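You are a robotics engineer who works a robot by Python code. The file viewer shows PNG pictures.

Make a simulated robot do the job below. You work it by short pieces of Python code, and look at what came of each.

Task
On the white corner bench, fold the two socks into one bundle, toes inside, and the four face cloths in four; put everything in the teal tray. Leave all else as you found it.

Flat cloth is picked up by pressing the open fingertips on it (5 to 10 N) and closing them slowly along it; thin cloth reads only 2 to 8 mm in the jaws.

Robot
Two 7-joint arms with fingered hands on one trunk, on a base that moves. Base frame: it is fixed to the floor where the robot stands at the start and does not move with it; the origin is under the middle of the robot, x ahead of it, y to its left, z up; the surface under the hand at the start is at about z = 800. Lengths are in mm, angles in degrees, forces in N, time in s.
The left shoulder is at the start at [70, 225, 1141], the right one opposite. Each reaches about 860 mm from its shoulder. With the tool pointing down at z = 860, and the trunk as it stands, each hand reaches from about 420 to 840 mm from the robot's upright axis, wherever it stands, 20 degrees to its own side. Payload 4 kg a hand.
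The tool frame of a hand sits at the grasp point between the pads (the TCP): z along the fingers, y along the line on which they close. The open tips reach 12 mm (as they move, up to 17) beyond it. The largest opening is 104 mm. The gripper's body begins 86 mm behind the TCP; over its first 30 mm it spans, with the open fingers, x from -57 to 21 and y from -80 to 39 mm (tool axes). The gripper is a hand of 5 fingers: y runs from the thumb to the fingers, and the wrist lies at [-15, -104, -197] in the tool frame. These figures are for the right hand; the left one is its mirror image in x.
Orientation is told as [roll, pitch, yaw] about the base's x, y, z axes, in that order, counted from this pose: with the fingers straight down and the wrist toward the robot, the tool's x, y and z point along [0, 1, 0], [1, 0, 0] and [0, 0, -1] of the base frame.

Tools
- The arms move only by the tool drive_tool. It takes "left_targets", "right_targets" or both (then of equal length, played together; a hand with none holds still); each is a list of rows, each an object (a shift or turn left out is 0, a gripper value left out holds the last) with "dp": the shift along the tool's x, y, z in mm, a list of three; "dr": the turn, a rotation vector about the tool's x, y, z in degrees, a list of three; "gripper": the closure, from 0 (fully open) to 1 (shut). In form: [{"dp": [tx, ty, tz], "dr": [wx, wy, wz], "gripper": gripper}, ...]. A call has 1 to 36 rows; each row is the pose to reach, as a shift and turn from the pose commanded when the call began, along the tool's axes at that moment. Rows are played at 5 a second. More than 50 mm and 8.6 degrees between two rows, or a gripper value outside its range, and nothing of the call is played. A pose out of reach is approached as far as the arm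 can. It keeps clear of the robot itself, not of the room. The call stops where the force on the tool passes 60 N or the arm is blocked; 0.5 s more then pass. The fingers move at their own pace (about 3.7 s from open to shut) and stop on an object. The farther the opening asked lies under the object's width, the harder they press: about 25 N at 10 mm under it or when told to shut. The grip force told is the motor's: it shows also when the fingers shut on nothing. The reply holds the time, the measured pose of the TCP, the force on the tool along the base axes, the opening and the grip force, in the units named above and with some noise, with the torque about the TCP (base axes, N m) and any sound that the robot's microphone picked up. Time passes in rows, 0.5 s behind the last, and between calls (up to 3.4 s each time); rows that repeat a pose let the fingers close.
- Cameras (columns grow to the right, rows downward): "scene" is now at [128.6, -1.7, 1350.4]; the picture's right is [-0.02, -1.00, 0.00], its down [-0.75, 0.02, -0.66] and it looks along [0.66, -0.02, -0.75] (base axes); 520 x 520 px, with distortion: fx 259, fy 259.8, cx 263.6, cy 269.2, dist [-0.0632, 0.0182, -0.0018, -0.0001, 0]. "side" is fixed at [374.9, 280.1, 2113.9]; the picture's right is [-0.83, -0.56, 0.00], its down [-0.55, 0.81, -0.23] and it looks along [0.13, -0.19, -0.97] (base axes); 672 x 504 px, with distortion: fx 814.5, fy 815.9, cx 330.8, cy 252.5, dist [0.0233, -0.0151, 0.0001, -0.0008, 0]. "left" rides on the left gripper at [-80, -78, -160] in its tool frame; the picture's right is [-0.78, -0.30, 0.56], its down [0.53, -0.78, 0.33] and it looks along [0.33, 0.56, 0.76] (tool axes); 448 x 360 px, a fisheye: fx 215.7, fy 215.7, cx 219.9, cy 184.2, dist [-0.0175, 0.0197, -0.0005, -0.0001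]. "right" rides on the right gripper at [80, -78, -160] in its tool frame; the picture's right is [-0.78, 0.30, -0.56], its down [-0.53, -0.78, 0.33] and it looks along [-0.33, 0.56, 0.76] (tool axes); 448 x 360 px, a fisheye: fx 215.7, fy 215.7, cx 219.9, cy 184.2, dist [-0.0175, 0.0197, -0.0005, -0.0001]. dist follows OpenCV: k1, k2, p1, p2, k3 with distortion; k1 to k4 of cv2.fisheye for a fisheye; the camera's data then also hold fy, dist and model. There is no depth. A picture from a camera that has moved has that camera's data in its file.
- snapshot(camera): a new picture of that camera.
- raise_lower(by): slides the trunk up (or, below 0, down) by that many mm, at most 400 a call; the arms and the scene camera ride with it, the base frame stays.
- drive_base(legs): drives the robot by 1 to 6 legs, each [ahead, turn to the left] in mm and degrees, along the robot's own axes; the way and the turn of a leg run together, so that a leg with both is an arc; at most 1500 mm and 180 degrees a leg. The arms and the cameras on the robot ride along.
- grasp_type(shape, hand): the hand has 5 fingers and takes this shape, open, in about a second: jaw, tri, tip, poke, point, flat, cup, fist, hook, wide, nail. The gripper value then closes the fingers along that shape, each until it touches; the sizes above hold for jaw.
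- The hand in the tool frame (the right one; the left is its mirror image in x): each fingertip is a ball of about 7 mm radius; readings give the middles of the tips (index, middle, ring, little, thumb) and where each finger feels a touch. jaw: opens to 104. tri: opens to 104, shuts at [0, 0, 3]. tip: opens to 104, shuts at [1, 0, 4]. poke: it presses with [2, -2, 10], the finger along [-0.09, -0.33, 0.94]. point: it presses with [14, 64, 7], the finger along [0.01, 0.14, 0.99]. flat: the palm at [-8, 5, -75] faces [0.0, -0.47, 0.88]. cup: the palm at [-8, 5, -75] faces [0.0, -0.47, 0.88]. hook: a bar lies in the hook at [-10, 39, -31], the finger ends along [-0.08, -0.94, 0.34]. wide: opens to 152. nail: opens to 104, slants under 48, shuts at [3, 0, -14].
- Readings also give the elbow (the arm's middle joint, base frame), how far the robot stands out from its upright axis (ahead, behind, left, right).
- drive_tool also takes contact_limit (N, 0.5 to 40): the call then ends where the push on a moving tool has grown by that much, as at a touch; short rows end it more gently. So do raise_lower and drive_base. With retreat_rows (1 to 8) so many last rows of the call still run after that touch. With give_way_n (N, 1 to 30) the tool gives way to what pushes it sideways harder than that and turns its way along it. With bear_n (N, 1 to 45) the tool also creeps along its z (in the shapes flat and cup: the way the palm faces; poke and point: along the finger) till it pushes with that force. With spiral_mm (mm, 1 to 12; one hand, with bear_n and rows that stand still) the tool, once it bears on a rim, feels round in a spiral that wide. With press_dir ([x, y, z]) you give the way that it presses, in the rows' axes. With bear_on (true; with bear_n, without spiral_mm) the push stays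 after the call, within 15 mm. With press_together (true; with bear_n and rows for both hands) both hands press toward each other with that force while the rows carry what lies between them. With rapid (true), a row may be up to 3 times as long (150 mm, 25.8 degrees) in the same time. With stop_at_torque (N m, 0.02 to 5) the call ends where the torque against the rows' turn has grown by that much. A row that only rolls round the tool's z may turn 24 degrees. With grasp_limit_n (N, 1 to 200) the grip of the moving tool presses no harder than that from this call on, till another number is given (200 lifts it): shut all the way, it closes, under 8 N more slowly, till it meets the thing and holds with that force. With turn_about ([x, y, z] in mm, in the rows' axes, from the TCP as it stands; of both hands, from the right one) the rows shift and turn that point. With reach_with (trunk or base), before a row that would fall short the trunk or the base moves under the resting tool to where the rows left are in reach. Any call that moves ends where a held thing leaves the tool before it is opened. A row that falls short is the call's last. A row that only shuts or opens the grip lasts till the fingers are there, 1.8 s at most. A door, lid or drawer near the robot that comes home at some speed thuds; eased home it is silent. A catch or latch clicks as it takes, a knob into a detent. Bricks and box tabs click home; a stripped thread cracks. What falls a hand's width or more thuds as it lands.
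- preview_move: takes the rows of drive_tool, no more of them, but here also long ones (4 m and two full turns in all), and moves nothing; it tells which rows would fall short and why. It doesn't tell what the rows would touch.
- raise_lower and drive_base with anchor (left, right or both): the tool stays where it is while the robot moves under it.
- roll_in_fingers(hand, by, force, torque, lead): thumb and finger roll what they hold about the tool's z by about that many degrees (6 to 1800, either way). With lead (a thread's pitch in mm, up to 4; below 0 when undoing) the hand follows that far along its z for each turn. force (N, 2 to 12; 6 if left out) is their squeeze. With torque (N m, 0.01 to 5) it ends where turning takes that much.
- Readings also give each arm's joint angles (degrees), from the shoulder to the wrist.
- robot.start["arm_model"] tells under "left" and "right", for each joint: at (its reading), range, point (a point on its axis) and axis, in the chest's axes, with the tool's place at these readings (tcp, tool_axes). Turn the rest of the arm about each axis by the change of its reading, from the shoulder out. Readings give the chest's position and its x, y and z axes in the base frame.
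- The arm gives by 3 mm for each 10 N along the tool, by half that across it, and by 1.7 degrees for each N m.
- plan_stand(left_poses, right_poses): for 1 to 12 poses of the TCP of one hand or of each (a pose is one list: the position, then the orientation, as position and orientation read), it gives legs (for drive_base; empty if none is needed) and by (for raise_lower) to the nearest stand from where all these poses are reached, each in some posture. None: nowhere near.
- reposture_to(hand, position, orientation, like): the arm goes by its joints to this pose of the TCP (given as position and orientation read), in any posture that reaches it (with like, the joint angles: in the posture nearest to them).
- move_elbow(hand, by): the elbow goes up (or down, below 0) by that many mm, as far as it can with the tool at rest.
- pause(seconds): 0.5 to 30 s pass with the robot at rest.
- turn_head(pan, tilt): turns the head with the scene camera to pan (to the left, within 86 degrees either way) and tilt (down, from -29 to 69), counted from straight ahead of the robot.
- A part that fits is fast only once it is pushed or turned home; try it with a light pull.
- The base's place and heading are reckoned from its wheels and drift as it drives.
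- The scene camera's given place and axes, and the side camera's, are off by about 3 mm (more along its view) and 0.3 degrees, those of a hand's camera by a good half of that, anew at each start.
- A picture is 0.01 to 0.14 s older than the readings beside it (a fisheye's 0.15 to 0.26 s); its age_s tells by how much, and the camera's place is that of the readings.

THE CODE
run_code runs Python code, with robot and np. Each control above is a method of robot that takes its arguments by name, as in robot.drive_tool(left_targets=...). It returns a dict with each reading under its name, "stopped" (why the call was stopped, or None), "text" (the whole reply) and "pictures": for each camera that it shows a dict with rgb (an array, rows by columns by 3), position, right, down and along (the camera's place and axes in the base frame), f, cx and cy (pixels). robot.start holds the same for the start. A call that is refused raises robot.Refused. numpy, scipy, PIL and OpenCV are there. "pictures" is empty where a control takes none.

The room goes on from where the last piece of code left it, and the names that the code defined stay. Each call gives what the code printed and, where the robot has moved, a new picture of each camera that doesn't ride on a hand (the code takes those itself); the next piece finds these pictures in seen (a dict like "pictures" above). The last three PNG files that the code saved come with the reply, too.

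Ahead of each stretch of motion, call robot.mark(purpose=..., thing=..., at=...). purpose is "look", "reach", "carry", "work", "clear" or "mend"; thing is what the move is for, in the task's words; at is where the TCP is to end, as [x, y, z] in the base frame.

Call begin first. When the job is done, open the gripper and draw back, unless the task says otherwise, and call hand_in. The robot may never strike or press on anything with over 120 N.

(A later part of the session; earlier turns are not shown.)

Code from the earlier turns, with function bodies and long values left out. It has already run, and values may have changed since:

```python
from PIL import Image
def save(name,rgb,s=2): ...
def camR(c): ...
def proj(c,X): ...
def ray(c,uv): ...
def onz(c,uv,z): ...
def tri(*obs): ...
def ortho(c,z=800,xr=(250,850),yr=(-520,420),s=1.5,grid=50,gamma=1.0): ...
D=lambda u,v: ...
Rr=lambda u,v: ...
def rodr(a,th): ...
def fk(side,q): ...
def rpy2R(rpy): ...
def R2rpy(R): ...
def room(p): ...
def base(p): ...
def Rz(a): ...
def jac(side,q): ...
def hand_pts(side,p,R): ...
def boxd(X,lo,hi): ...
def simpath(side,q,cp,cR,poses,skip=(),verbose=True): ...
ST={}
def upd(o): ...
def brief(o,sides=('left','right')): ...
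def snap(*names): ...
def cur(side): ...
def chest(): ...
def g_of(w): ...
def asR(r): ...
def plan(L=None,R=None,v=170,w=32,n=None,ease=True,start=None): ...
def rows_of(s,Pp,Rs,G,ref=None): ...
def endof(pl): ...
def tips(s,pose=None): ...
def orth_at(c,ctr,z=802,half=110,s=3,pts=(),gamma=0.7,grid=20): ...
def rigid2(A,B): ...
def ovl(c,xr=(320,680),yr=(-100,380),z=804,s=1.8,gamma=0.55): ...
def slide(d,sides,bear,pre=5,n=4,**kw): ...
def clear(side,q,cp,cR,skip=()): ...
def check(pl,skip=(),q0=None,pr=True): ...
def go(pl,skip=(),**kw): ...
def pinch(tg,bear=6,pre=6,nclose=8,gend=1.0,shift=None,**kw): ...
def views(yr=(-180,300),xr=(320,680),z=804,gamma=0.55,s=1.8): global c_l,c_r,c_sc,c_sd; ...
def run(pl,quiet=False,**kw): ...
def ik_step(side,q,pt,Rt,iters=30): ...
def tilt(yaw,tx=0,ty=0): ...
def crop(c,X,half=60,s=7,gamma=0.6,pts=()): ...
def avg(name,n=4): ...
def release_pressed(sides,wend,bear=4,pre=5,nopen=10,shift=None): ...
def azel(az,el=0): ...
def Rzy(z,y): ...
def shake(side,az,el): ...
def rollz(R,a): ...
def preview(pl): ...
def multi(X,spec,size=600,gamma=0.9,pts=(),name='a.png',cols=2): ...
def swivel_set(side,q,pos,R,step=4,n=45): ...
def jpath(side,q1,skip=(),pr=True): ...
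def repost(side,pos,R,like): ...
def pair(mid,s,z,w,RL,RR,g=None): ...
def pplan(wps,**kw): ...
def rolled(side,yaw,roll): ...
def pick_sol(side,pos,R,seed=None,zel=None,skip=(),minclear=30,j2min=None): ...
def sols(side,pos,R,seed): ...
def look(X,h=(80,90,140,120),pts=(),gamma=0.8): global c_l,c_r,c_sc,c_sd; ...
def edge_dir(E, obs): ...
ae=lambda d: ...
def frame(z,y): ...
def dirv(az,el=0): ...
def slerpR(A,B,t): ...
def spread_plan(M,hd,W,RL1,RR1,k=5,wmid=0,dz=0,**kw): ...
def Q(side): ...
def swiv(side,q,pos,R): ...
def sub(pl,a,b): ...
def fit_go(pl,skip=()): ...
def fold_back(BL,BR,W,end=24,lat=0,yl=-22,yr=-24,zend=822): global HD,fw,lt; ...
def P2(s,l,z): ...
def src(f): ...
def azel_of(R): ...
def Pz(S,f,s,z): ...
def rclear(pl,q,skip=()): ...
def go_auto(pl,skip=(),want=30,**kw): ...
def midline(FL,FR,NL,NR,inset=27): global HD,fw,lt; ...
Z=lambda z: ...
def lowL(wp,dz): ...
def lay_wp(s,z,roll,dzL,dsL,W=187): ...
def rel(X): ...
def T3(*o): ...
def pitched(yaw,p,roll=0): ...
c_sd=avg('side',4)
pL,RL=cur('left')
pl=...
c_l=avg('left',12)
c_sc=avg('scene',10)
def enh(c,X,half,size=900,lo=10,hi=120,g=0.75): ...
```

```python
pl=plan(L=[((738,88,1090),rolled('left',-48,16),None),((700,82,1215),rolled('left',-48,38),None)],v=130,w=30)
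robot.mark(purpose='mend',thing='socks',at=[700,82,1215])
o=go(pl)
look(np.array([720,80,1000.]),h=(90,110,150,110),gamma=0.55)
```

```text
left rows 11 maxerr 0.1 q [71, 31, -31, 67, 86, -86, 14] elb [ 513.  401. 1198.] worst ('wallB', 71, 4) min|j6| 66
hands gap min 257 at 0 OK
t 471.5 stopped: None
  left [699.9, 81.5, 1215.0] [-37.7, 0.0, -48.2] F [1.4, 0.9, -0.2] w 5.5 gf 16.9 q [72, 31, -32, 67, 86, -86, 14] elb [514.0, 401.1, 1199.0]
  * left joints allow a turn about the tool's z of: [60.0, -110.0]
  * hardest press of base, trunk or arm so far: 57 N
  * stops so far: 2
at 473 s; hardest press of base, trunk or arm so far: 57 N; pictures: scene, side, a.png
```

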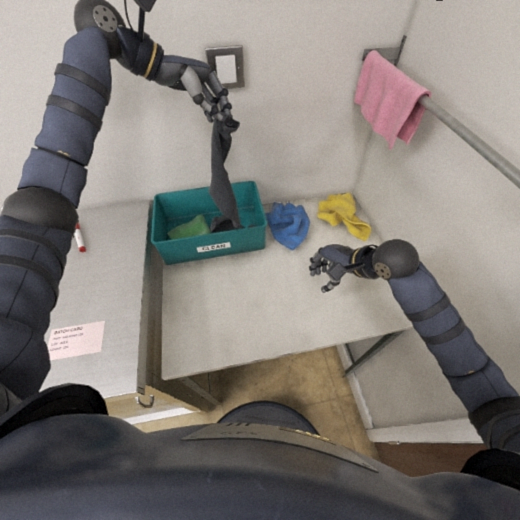

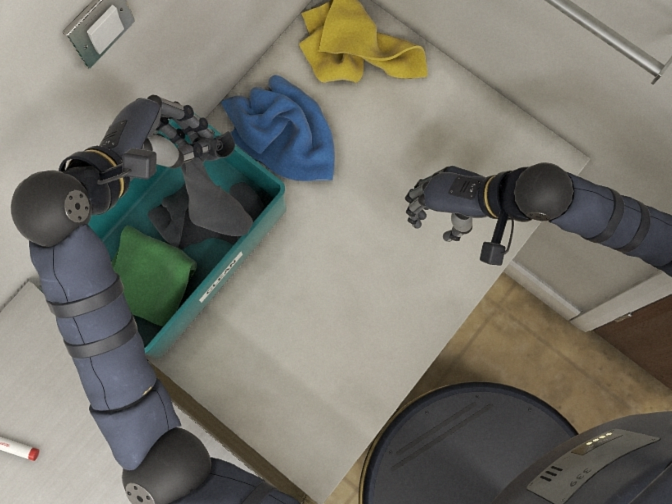

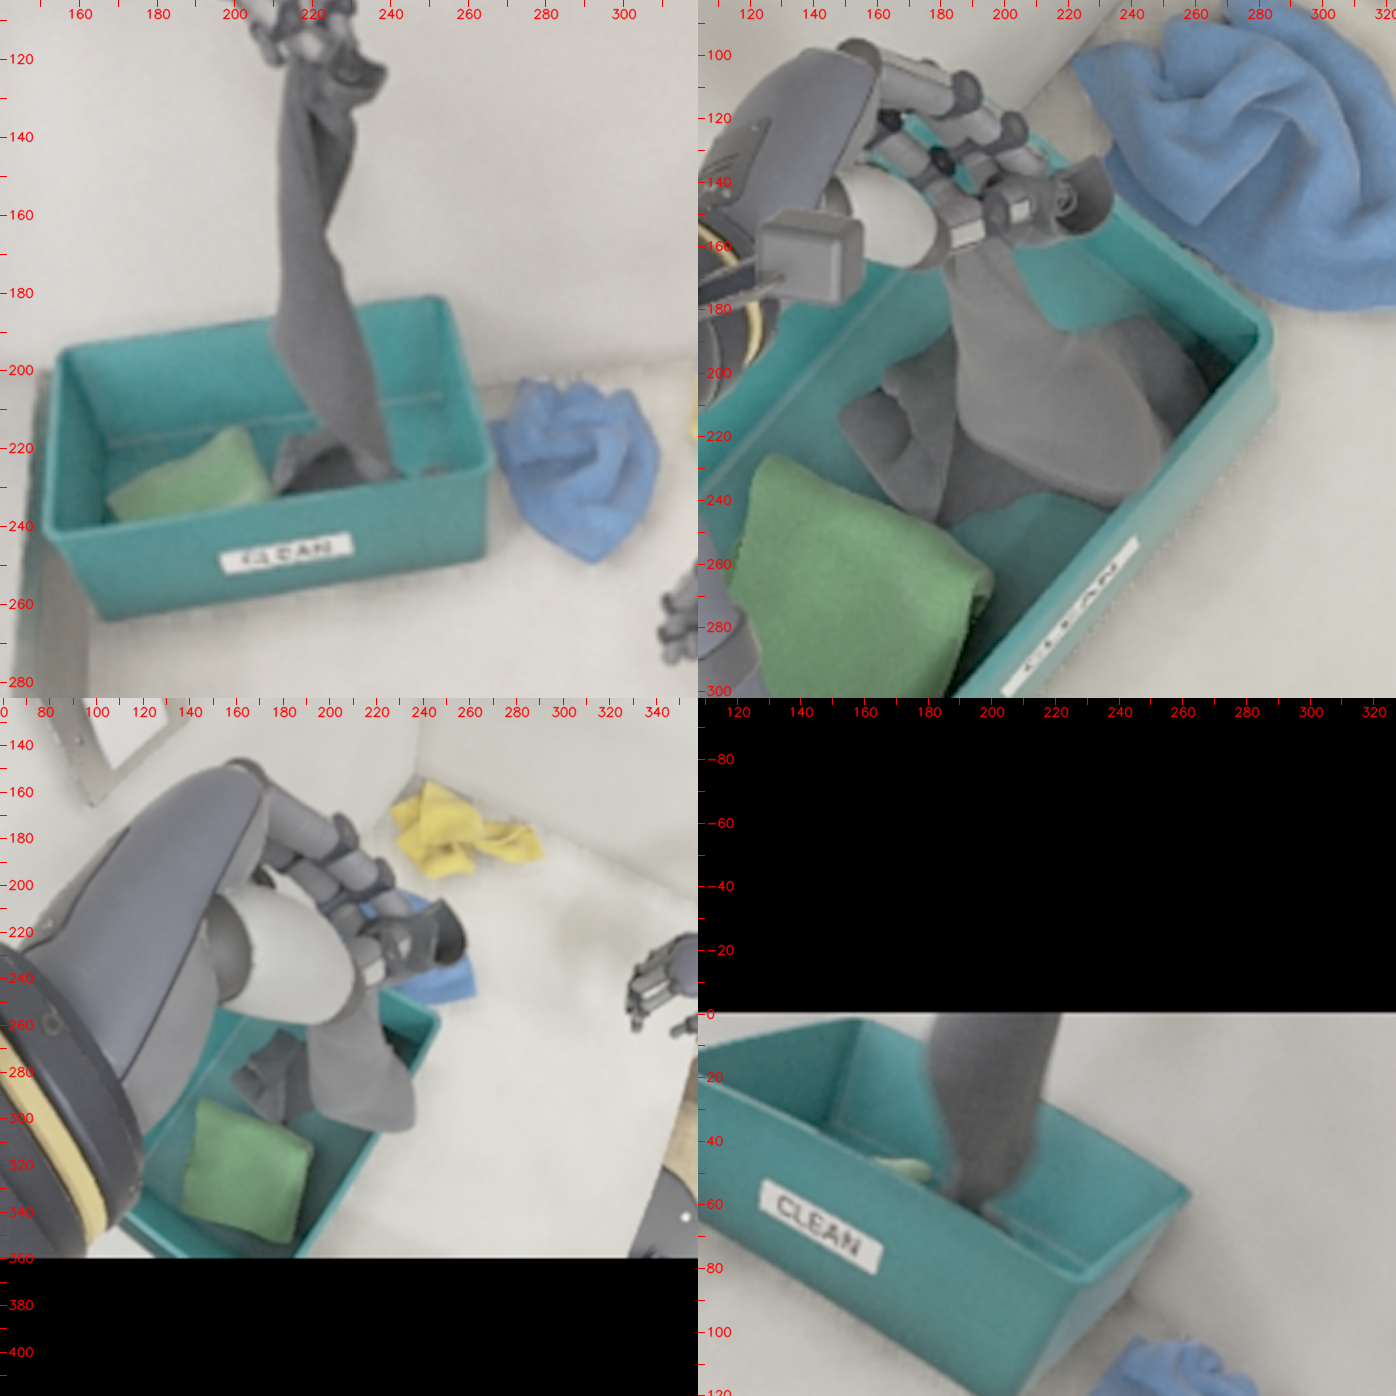

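```python
pR,RR=cur('right')
pl=plan(L=[((690,76,1300),rolled('left',-56,44),None),((600,35,1322),rolled('left',-76,46),None),((475,-35,1280),rolled('left',-100,44),None)],
        R=[((430,-105,922),rolled('right',12,10),None),((422,-150,915),rolled('right',22,7),None),((415,-185,910),rolled('right',30,5),None)],v=115,w=26)
r=check(pl); preview(pl)
```

```text
left rows 17 maxerr 0.2 q [79, 5, -34, 63, 104, -107, 4] elb [ 499.  250. 1227.] worst ('wallB', 90, 5) min|j6| 87
right rows 17 maxerr 0.1 q [25, 42, -30, 103, 67, -70, -22] elb [  35. -289. 1053.] worst ('wallR', -33, 15) min|j6| 69
hands gap min 243 at 16 NOT OK
preview: every row is in reach
at 474 s; hardest press of base, trunk or arm so far: 57 N; pictures: scene, side
```

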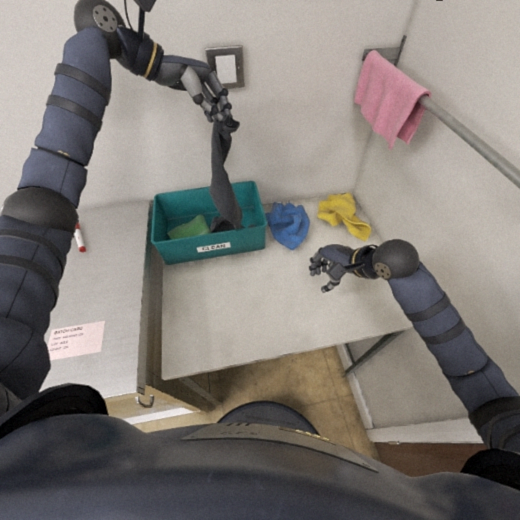

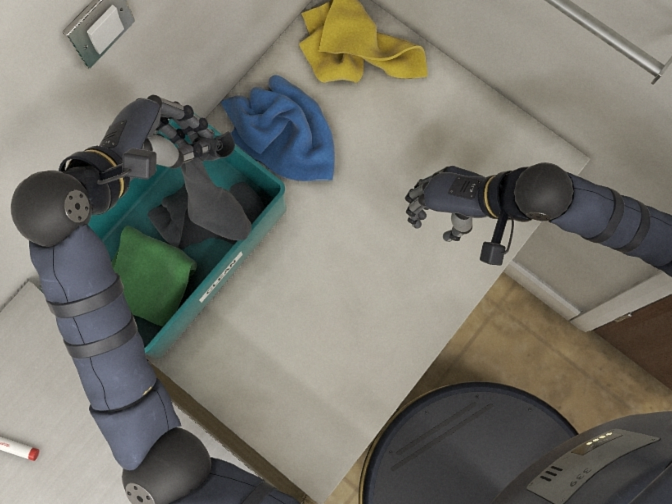

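```python
for p,yw,ro in [((480,-190,915),-15,5),((500,-185,915),-10,0),((470,-180,900),-25,0),((520,-190,920),0,0),((440,-190,900),-30,0)]:
    pl=plan(R=[(p,rolled('right',yw,ro),None)]); print(p,yw,ro); check(pl)
```

```text
(480, -190, 915) -15 5
right rows 6 maxerr 0.1 q [25, 29, -29, 105, 27, -75, 27] elb [  78. -238. 1015.] worst ('wallR', 21, 4) min|j6| 75
hands gap min 327 at 5 OK
(500, -185, 915) -10 0
right rows 6 maxerr 0.2 q [30, 27, -33, 101, 25, -76, 22] elb [ 103. -237. 1021.] worst ('wallR', 24, 4) min|j6| 76
hands gap min 310 at 5 OK
(470, -180, 900) -25 0
right rows 7 maxerr 0.1 q [23, 25, -33, 107, 12, -82, 38] elb [  81. -217. 1001.] worst ('wallR', 30, 0) min|j6| 76
hands gap min 308 at 6 OK
(520, -190, 920) 0 0
right rows 6 maxerr 0.0 q [34, 27, -34, 95, 35, -72, 10] elb [ 119. -246. 1035.] worst ('wallR', 17, 4) min|j6| 72
hands gap min 316 at 5 OK
(440, -190, 900) -30 0
right rows 8 maxerr 0.1 q [19, 27, -31, 112, 10, -85, 42] elb [  56. -220.  997.] worst ('wallR', 29, 0) min|j6| 76
hands gap min 327 at 7 OK
at 474 s; hardest press of base, trunk or arm so far: 57 N; pictures: none, as the robot has not moved
```

```python
pl=plan(L=[((690,76,1305),rolled('left',-48,44),None),((610,100,1330),rolled('left',-44,48),None),((535,200,1300),rolled('left',-38,48),None),((520,262,1275),rolled('left',-34,46),None)],
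        R=[((480,-85,940),slerpR(cur('right')[1],shake('right',35,-58),0.6),None),((525,-100,965),shake('right',35,-58),None),((545,-190,1050),shake('right',16,-26),g_of(32)),((555,-262,1125),shake('right',-2,2),g_of(30))],v=125,w=32)
r=check(pl); preview(pl); print(rclear(pl,Q('right'),()))
```

```text
left rows 23 maxerr 0.2 q [31, 64, 13, 119, 106, -86, 47] elb [ 396.  603. 1162.] worst ('wallB', 97, 0) min|j6| 85
right rows 23 maxerr 0.2 q [15, 8, -15, 109, -42, -43, 136] elb [  87. -123.  962.] worst ('pink', 29, 22) min|j6| 43
hands gap min 241 at 10 OK
preview: every row is in reach
32
at 474 s; hardest press of base, trunk or arm so far: 57 N; pictures: scene, side
```

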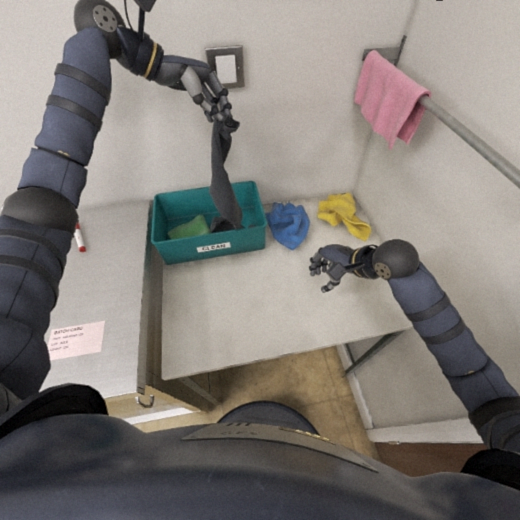

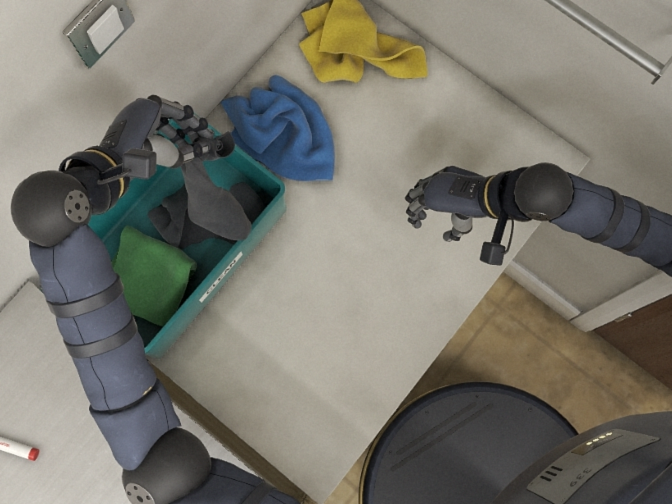

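```python
robot.mark(purpose='mend',thing='socks',at=[520,262,1275])
o=go(pl)
look(np.array([520,262,1030.]),h=(150,130,150,0),gamma=0.6)
```

```text
left rows 23 maxerr 0.2 q [31, 64, 13, 119, 106, -86, 47] elb [ 396.  603. 1162.] worst ('wallB', 97, 0) min|j6| 85
right rows 23 maxerr 0.2 q [15, 8, -15, 109, -42, -43, 136] elb [  87. -123.  962.] worst ('pink', 29, 22) min|j6| 43
hands gap min 241 at 10 OK
t 479.3 stopped: None
  left [519.3, 260.8, 1274.7] [-46.4, 0.2, -33.7] F [1.3, 1.1, 0.4] w 5.5 gf 16.7 q [31, 63, 13, 120, 106, -87, 48] elb [398.0, 599.0, 1159.0]
  right [555.7, -260.6, 1124.7] [92.0, -0.3, -91.6] F [1.1, -0.9, -0.1] w 30.3 gf 0.1 q [16, 12, -18, 109, -42, -46, 140] elb [83.0, -142.0, 966.0]
  * left joints allow a turn about the tool's z of: [130.0, -160.0]
  * right joints allow a turn about the tool's z of: [140.0, -310.0]
  * hardest press of base, trunk or arm so far: 57 N
  * stops so far: 2
at 480 s; hardest press of base, trunk or arm so far: 57 N; pictures: scene, side, a.png
```

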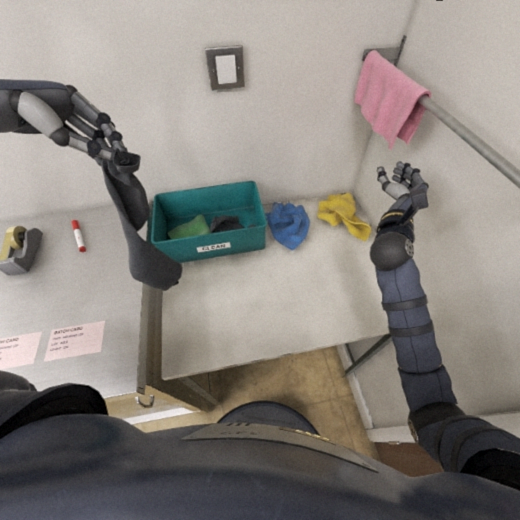

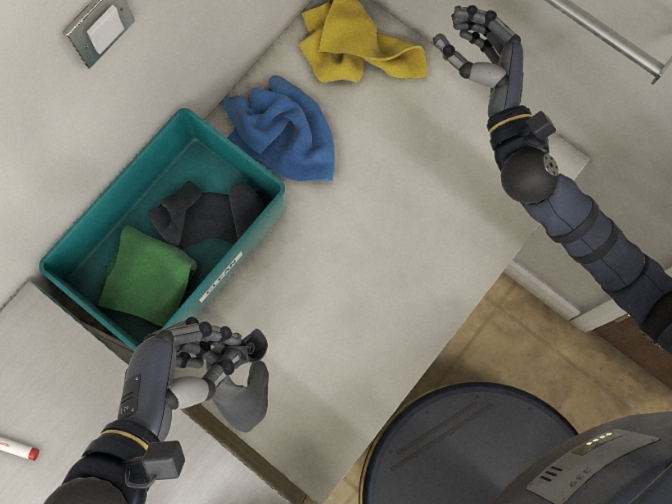

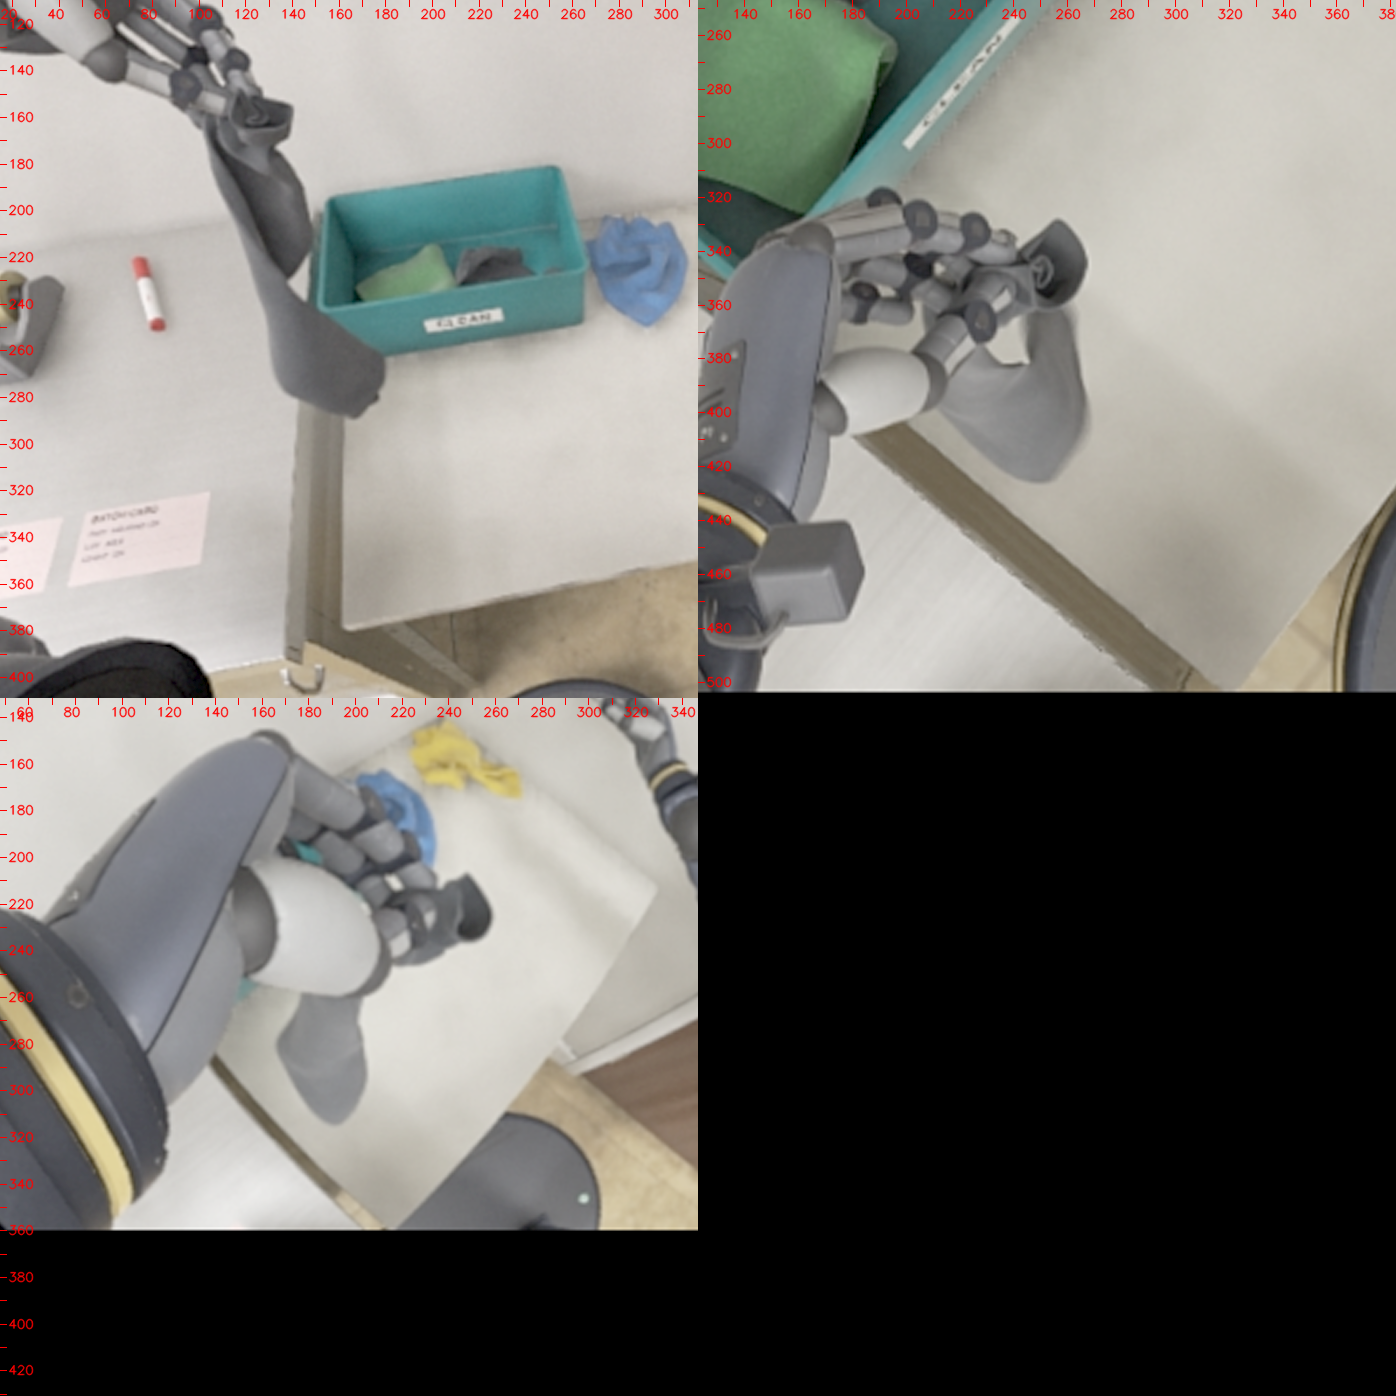

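```python
c_sc,c_sd,c_l,c_r=avg('scene',6),avg('side',6),avg('left',6),avg('right',2)
X=(520,250,960)
Image.fromarray(np.hstack([enh(c_sc,X,45,640,hi=170),enh(c_sd,X,55,640,hi=200),enh(c_l,X,50,640,hi=200)])).save('a.png')
Image.fromarray(enh(c_sd,(770,85,820),62,800,hi=110)).save('b.png')
```

```text
at 483 s; hardest press of base, trunk or arm so far: 57 N; pictures: a.png, b.png
```

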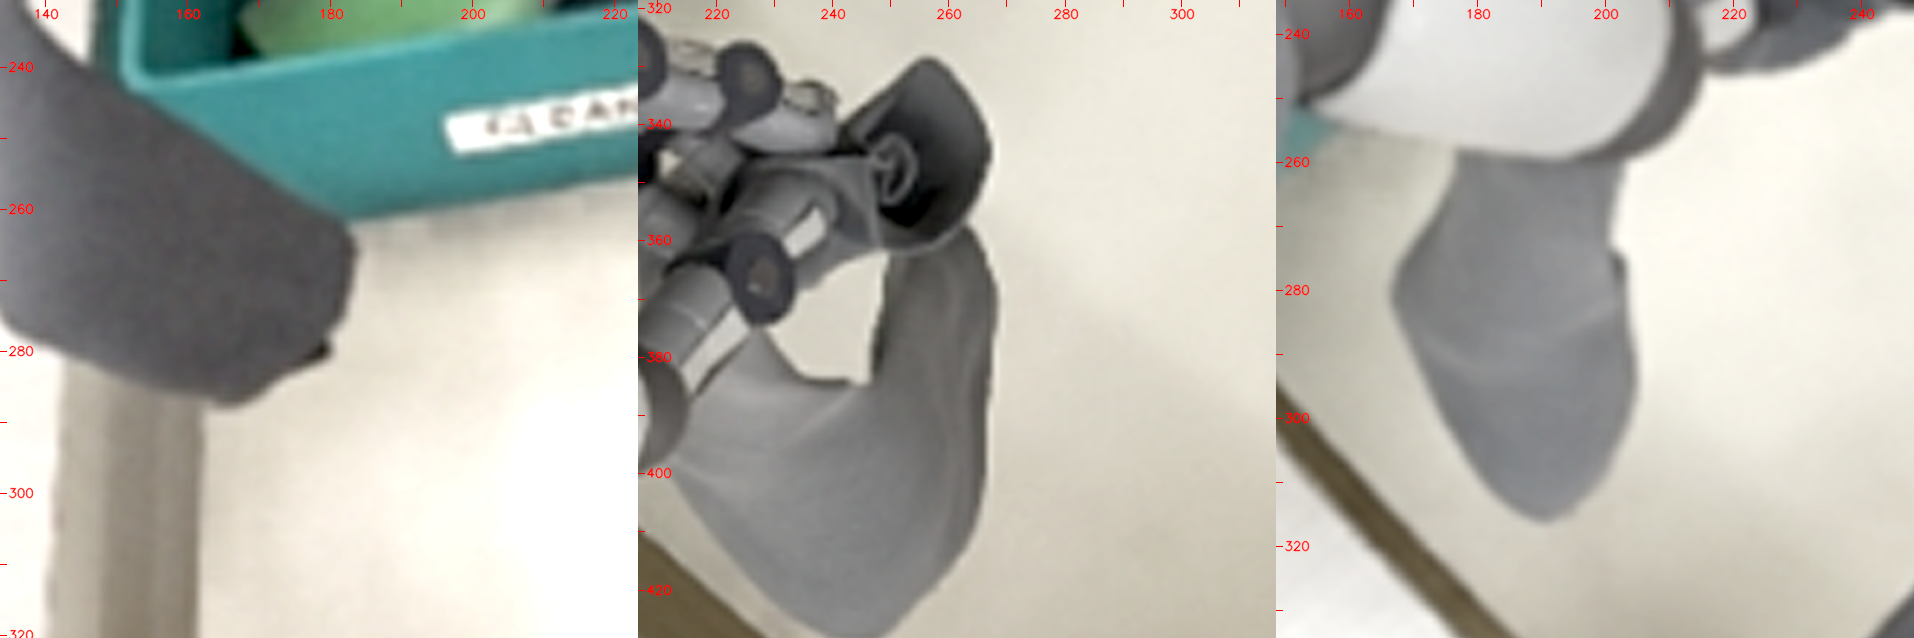

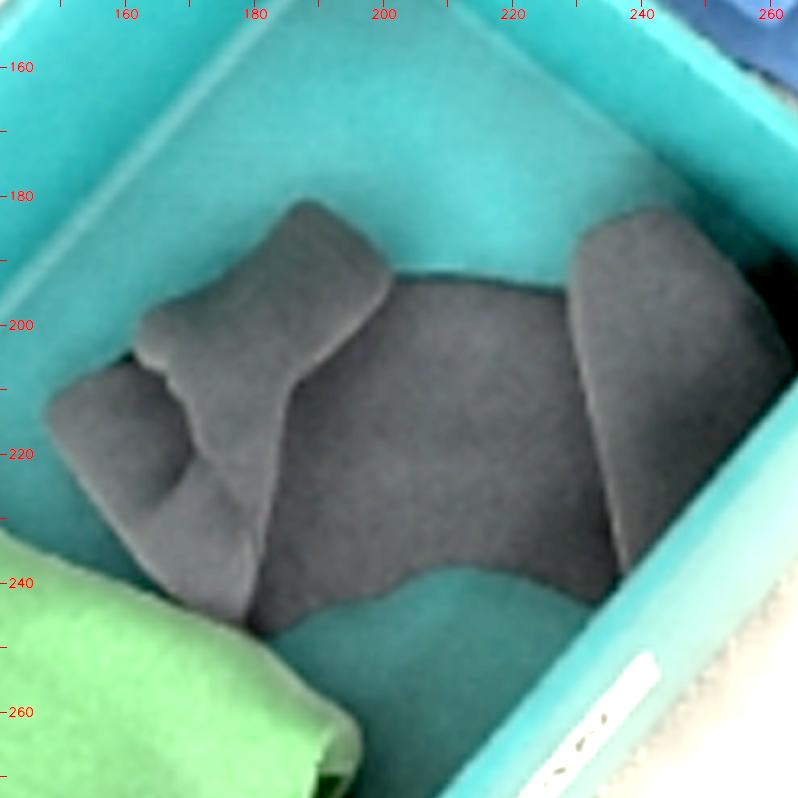

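```python
print('toe',tri((c_sc,(179.5,280)),(c_l,(202,274))),tri((c_sc,(179.5,280)),(c_sd,(247,372))))
print('toe2',tri((c_sc,(183,265)),(c_sd,(262,358))))
print('heel',tri((c_sd,(243,428)),(c_l,(190,316))),tri((c_sd,(243,428)),(c_sc,(135,275))))
print('inner',tri((c_sd,(246,385)),(c_l,(203,283))))
print('outer up',tri((c_sd,(212,398)),(c_l,(167,280))))
for z in (850,880,910,950,1000): print(z,[np.round(onz(c_sc,px,z)[:2]) for px in [(179.5,280),(165,287),(183,265),(135,275)]],[np.round(onz(c_sd,px,z)[:2]) for px in [(247,372),(262,358),(266,400),(243,428)]])
```

```text
toe (array([521.9, 239.4, 959.6]), [7.0, 7.0]) (array([545.5, 260.2, 908.6]), [0.4, 0.6])
toe2 (array([529.3, 233.5, 986.7]), [0.1, 0.1])
heel (array([ 489. ,  323.1, 1047.7]), [1.3, 0.9]) (array([ 491.2,  322.1, 1038.8]), [0.2, 0.2])
inner (array([ 508.8,  276.3, 1113.9]), [1.2, 0.9])
outer up (array([ 539.3,  312.4, 1133.3]), [6.0, 5.0])
850 [array([586., 273.]), array([574., 315.]), array([635., 257.]), array([639., 397.])] [array([554., 258.]), array([547., 228.]), array([505., 277.]), array([510., 330.])]
880 [array([565., 267.]), array([554., 307.]), array([612., 252.]), array([615., 385.])] [array([550., 259.]), array([543., 229.]), array([502., 277.]), array([507., 329.])]
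910 [array([544., 261.]), array([533., 299.]), array([589., 247.]), array([592., 373.])] [array([546., 259.]), array([539., 230.]), array([499., 277.]), array([504., 328.])]
950 [array([516., 253.]), array([506., 288.]), array([558., 240.]), array([561., 357.])] [array([540., 260.]), array([534., 232.]), array([495., 277.]), array([500., 326.])]
1000 [array([481., 243.]), array([472., 275.]), array([519., 231.]), array([522., 337.])] [array([534., 261.]), array([528., 234.]), array([491., 277.]), array([495., 324.])]
at 483 s; hardest press of base, trunk or arm so far: 57 N; pictures: none, as the robot has not moved
```

```python
wp=[((588,284,1192),rolled('left',-34,44),None),((548,240,1165),rolled('left',-32,42),None),((492,162,1088),rolled('left',-24,36),None),((468,64,1010),rolled('left',-6,27),None),((497,-12,932),rolled('left',8,18),None),((510,-74,860),rolled('left',11,11),None),((516,-103,824),rolled('left',12,8),None)]
pl=plan(L=wp,v=120,w=30)
r=check(pl); preview(pl)
```

```text
left rows 30 maxerr 0.1 q [50, -4, -81, 66, 12, -88, 111] elb [ 407.  224. 1066.] worst ('counter', 7, 20) min|j6| 76
hands gap min 12 at 25 OK
preview: every row is in reach
at 483 s; hardest press of base, trunk or arm so far: 57 N; pictures: scene, side
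```

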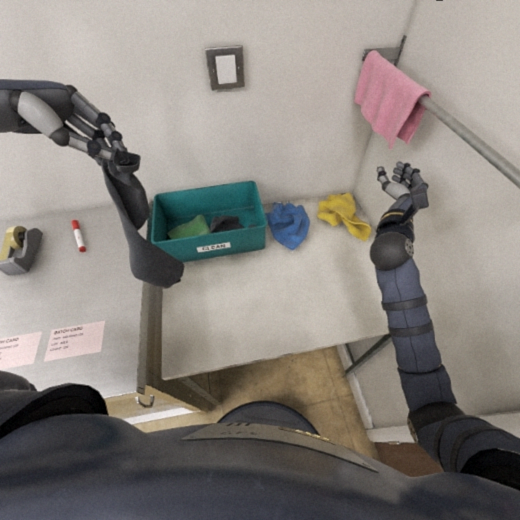

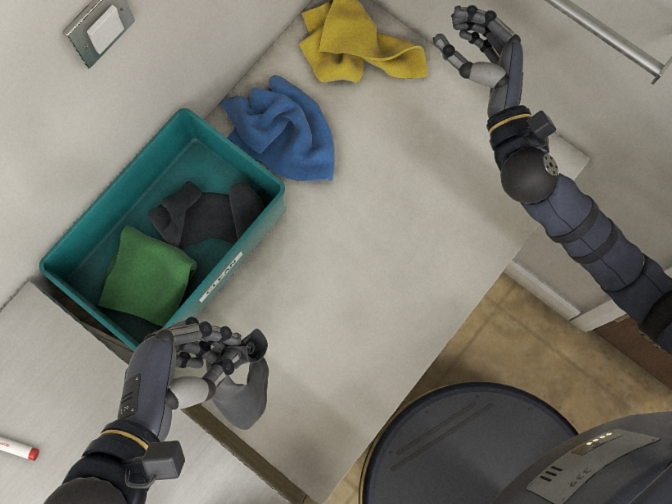

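```python
pl=plan(L=[((588,286,1192),rolled('left',-34,44),None),((548,242,1165),rolled('left',-32,42),None),((492,164,1088),rolled('left',-26,36),None),((474,100,1030),rolled('left',-16,31),None)],v=110,w=30)
robot.mark(purpose='mend',thing='socks',at=[474,100,1030])
o=go(pl)
look(np.array([520,170,860.]),h=(90,130,130,0),gamma=0.6)
```

```text
left rows 20 maxerr 0.2 q [18, 35, -29, 139, 28, -85, 71] elb [ 360.  491. 1016.] worst ('counter', 32, 19) min|j6| 76
hands gap min 225 at 19 OK
t 487.0 stopped: None
  left [474.0, 100.2, 1029.7] [-31.1, -0.1, -16.0] F [1.5, 0.8, 1.2] w 5.5 gf 17.0 q [17, 35, -28, 139, 28, -85, 71] elb [358.0, 492.0, 1016.0]
  * left joints allow a turn about the tool's z of: [250.0, -30.0]
  * hardest press of base, trunk or arm so far: 57 N
  * stops so far: 2
at 487 s; hardest press of base, trunk or arm so far: 57 N; pictures: scene, side, a.png
```

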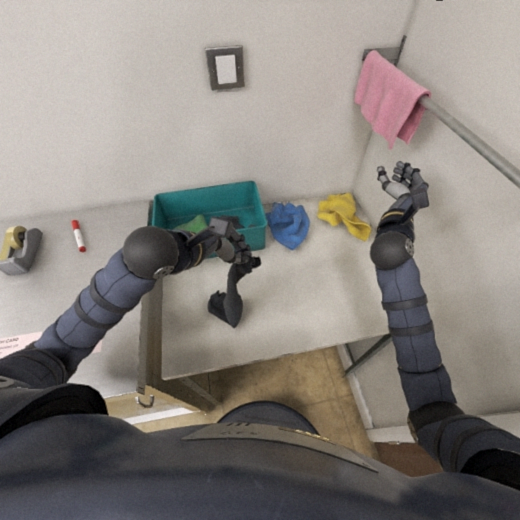

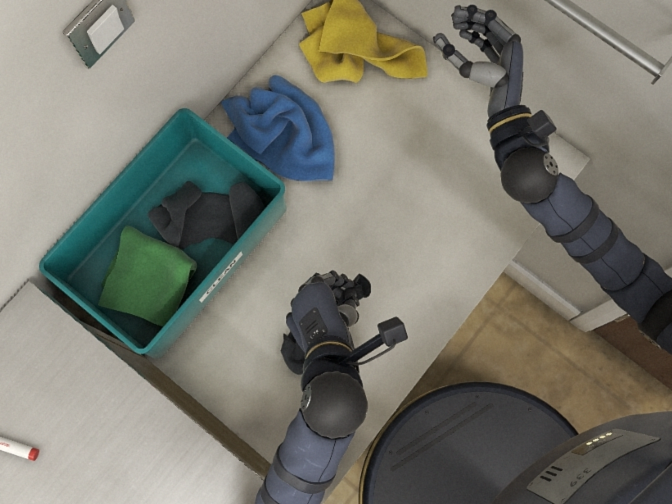

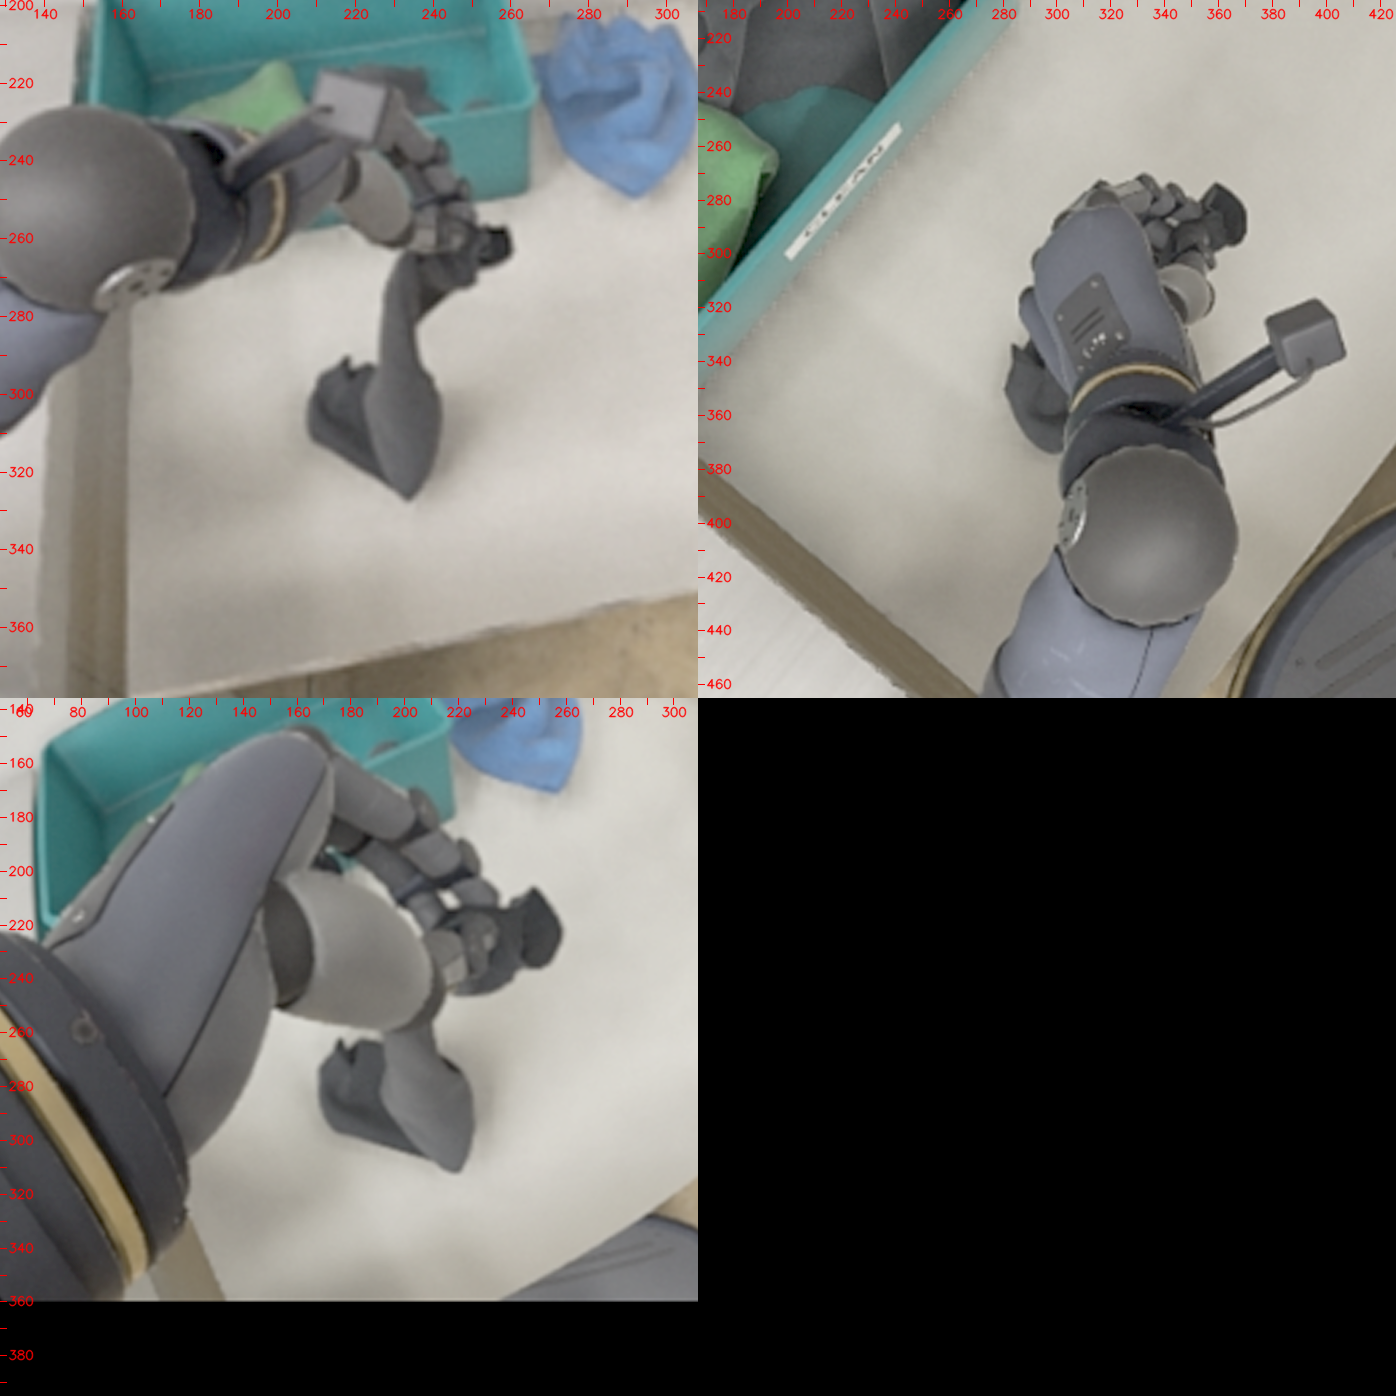

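```python
c_sc,c_sd,c_l=avg('scene',8),avg('side',6),avg('left',8)
X=(480,165,825)
Image.fromarray(np.hstack([enh(c_sc,X,28,640,hi=110),enh(c_sd,X,55,640,hi=110),enh(c_l,X,42,640,hi=130)])).save('a.png')
print('toe',tri((c_sc,(217.5,291)),(c_sd,(284,334)),(c_l,(176,263))))
print('left',tri((c_sc,(208,306)),(c_sd,(297,373)),(c_l,(171,290))))
print('heel',tri((c_sc,(234,327)),(c_l,(220,311))))
```

```text
toe (array([544.3, 176.8, 812.5]), [0.4, 0.9, 1.0])
left (array([495.2, 211.7, 827.7]), [0.8, 3.6, 2.6])
heel (array([423.4, 156. , 810.2]), [0.7, 1.1])
at 487 s; hardest press of base, trunk or arm so far: 57 N; pictures: a.png
```

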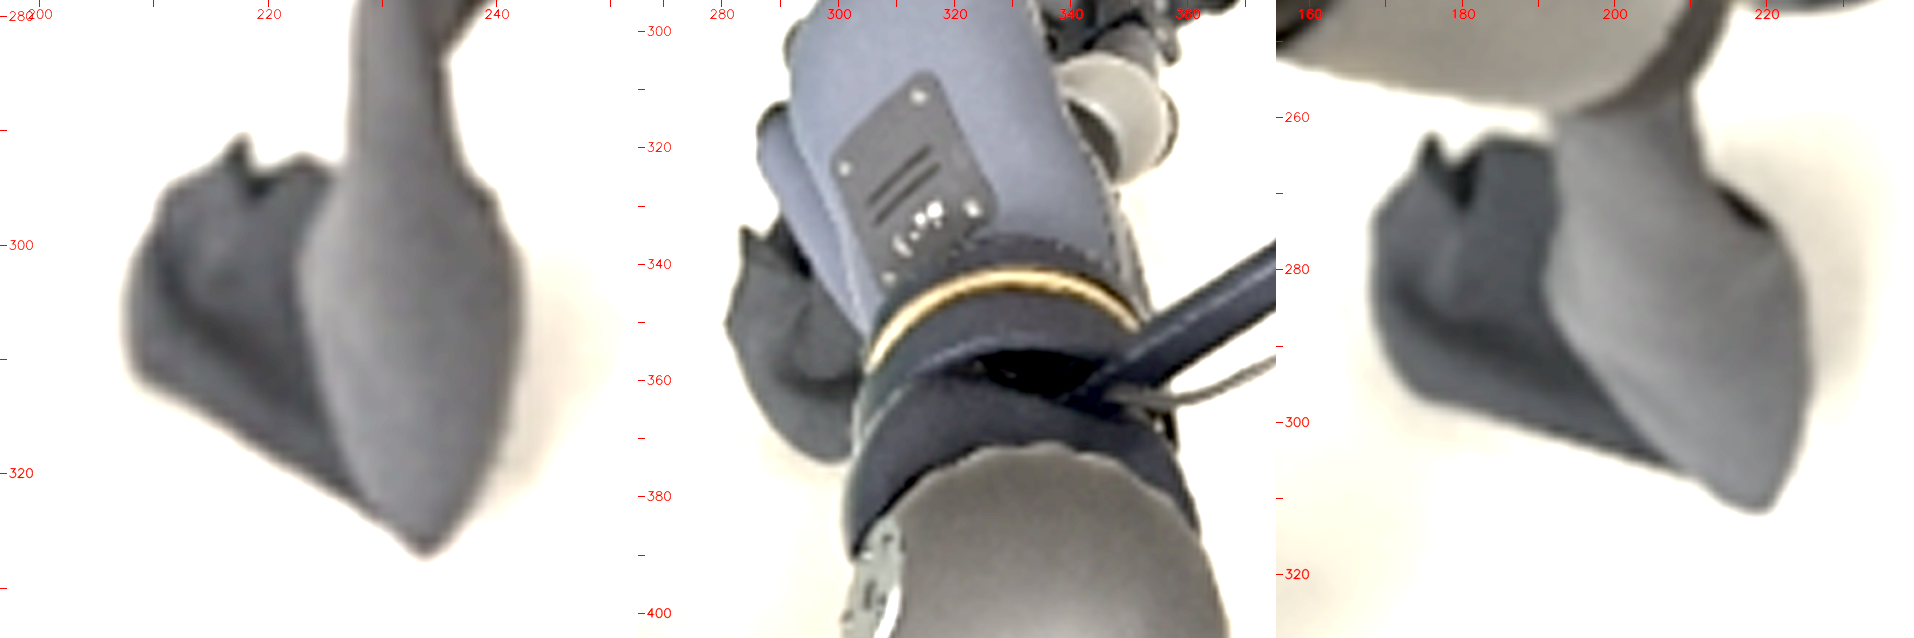

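```python
pl=plan(L=[((472,45,985),rolled('left',-4,27),None),((486,-15,915),rolled('left',4,21),None),((497,-60,855),rolled('left',5,16),None),((503,-88,828),rolled('left',4,13),None)],v=105,w=30)
robot.mark(purpose='mend',thing='socks',at=[503,-88,828])
o=go(pl)
views(yr=(-180,300),xr=(340,680))
```

```text
left rows 15 maxerr 0.1 q [39, 2, -70, 79, -2, -84, 100] elb [ 384.  274. 1020.] worst ('counter', -6, 6) min|j6| 84
hands gap min 21 at 11 NOT OK
Traceback (most recent call last):
  File "code210", line 4, in <module>
    o=go(pl)
  File "code19", line 37, in go
    if not r['ok']: raise RuntimeError('clearance check failed; nothing moved')
                    ^^^^^^^^^^^^^^^^^^^^^^^^^^^^^^^^^^^^^^^^^^^^^^^^^^^^^^^^^^^
RuntimeError: clearance check failed; nothing moved
at 487 s; hardest press of base, trunk or arm so far: 57 N; pictures: none, as the robot has not moved
```

```python
for ys,rs in [((-12,-8,-4,0),(24,17,12,10)),((-14,-12,-10,-8),(24,17,12,10)),((-8,-2,2,4),(20,12,8,6))]:
    pl=plan(L=[(p,rolled('left',y,r),None) for p,y,r in zip([(478,40,985),(490,-18,915),(499,-62,855),(504,-88,828)],ys,rs)],v=105,w=30)
    check(pl)
```

```text
left rows 15 maxerr 0.2 q [39, 2, -69, 78, 0, -84, 94] elb [ 386.  271. 1023.] worst ('counter', 5, 7) min|j6| 84
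hands gap min 19 at 11 OK
left rows 15 maxerr 0.2 q [36, 3, -65, 81, -1, -79, 84] elb [ 379.  284. 1013.] worst ('counter', 6, 8) min|j6| 79
hands gap min 23 at 11 OK
left rows 15 maxerr 0.2 q [43, -1, -73, 74, 3, -89, 98] elb [ 393.  251. 1037.] worst ('counter', 11, 5) min|j6| 87
hands gap min 9 at 10 OK
at 487 s; hardest press of base, trunk or arm so far: 57 N; pictures: none, as the robot has not moved
```

```python
pl=plan(L=[(p,rolled('left',y,r),None) for p,y,r in zip([(478,40,985),(490,-18,915),(499,-62,855),(504,-88,828)],(-12,-8,-4,-2),(22,15,11,10))],v=105,w=30)
robot.mark(purpose='mend',thing='socks',at=[504,-88,828])
o=go(pl)
views(yr=(-180,300),xr=(340,680))
```

```text
left rows 15 maxerr 0.2 q [39, 2, -68, 79, -1, -83, 92] elb [ 384.  275. 1020.] worst ('counter', 8, 7) min|j6| 83
hands gap min 17 at 10 OK
t 490.5 stopped: None
  left [505.7, -87.7, 827.6] [-9.7, -0.4, -2.2] F [-0.6, 0.1, 0.2] w 5.5 gf 17.3 q [31, -2, -57, 79, -11, -82, 82] elb [344.0, 269.0, 996.0]
  * left joints allow a turn about the tool's z of: [90.0, -20.0]
  * hardest press of base, trunk or arm so far: 57 N
  * stops so far: 2
at 491 s; hardest press of base, trunk or arm so far: 57 N; pictures: scene, side, hands.png, o1.png
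```

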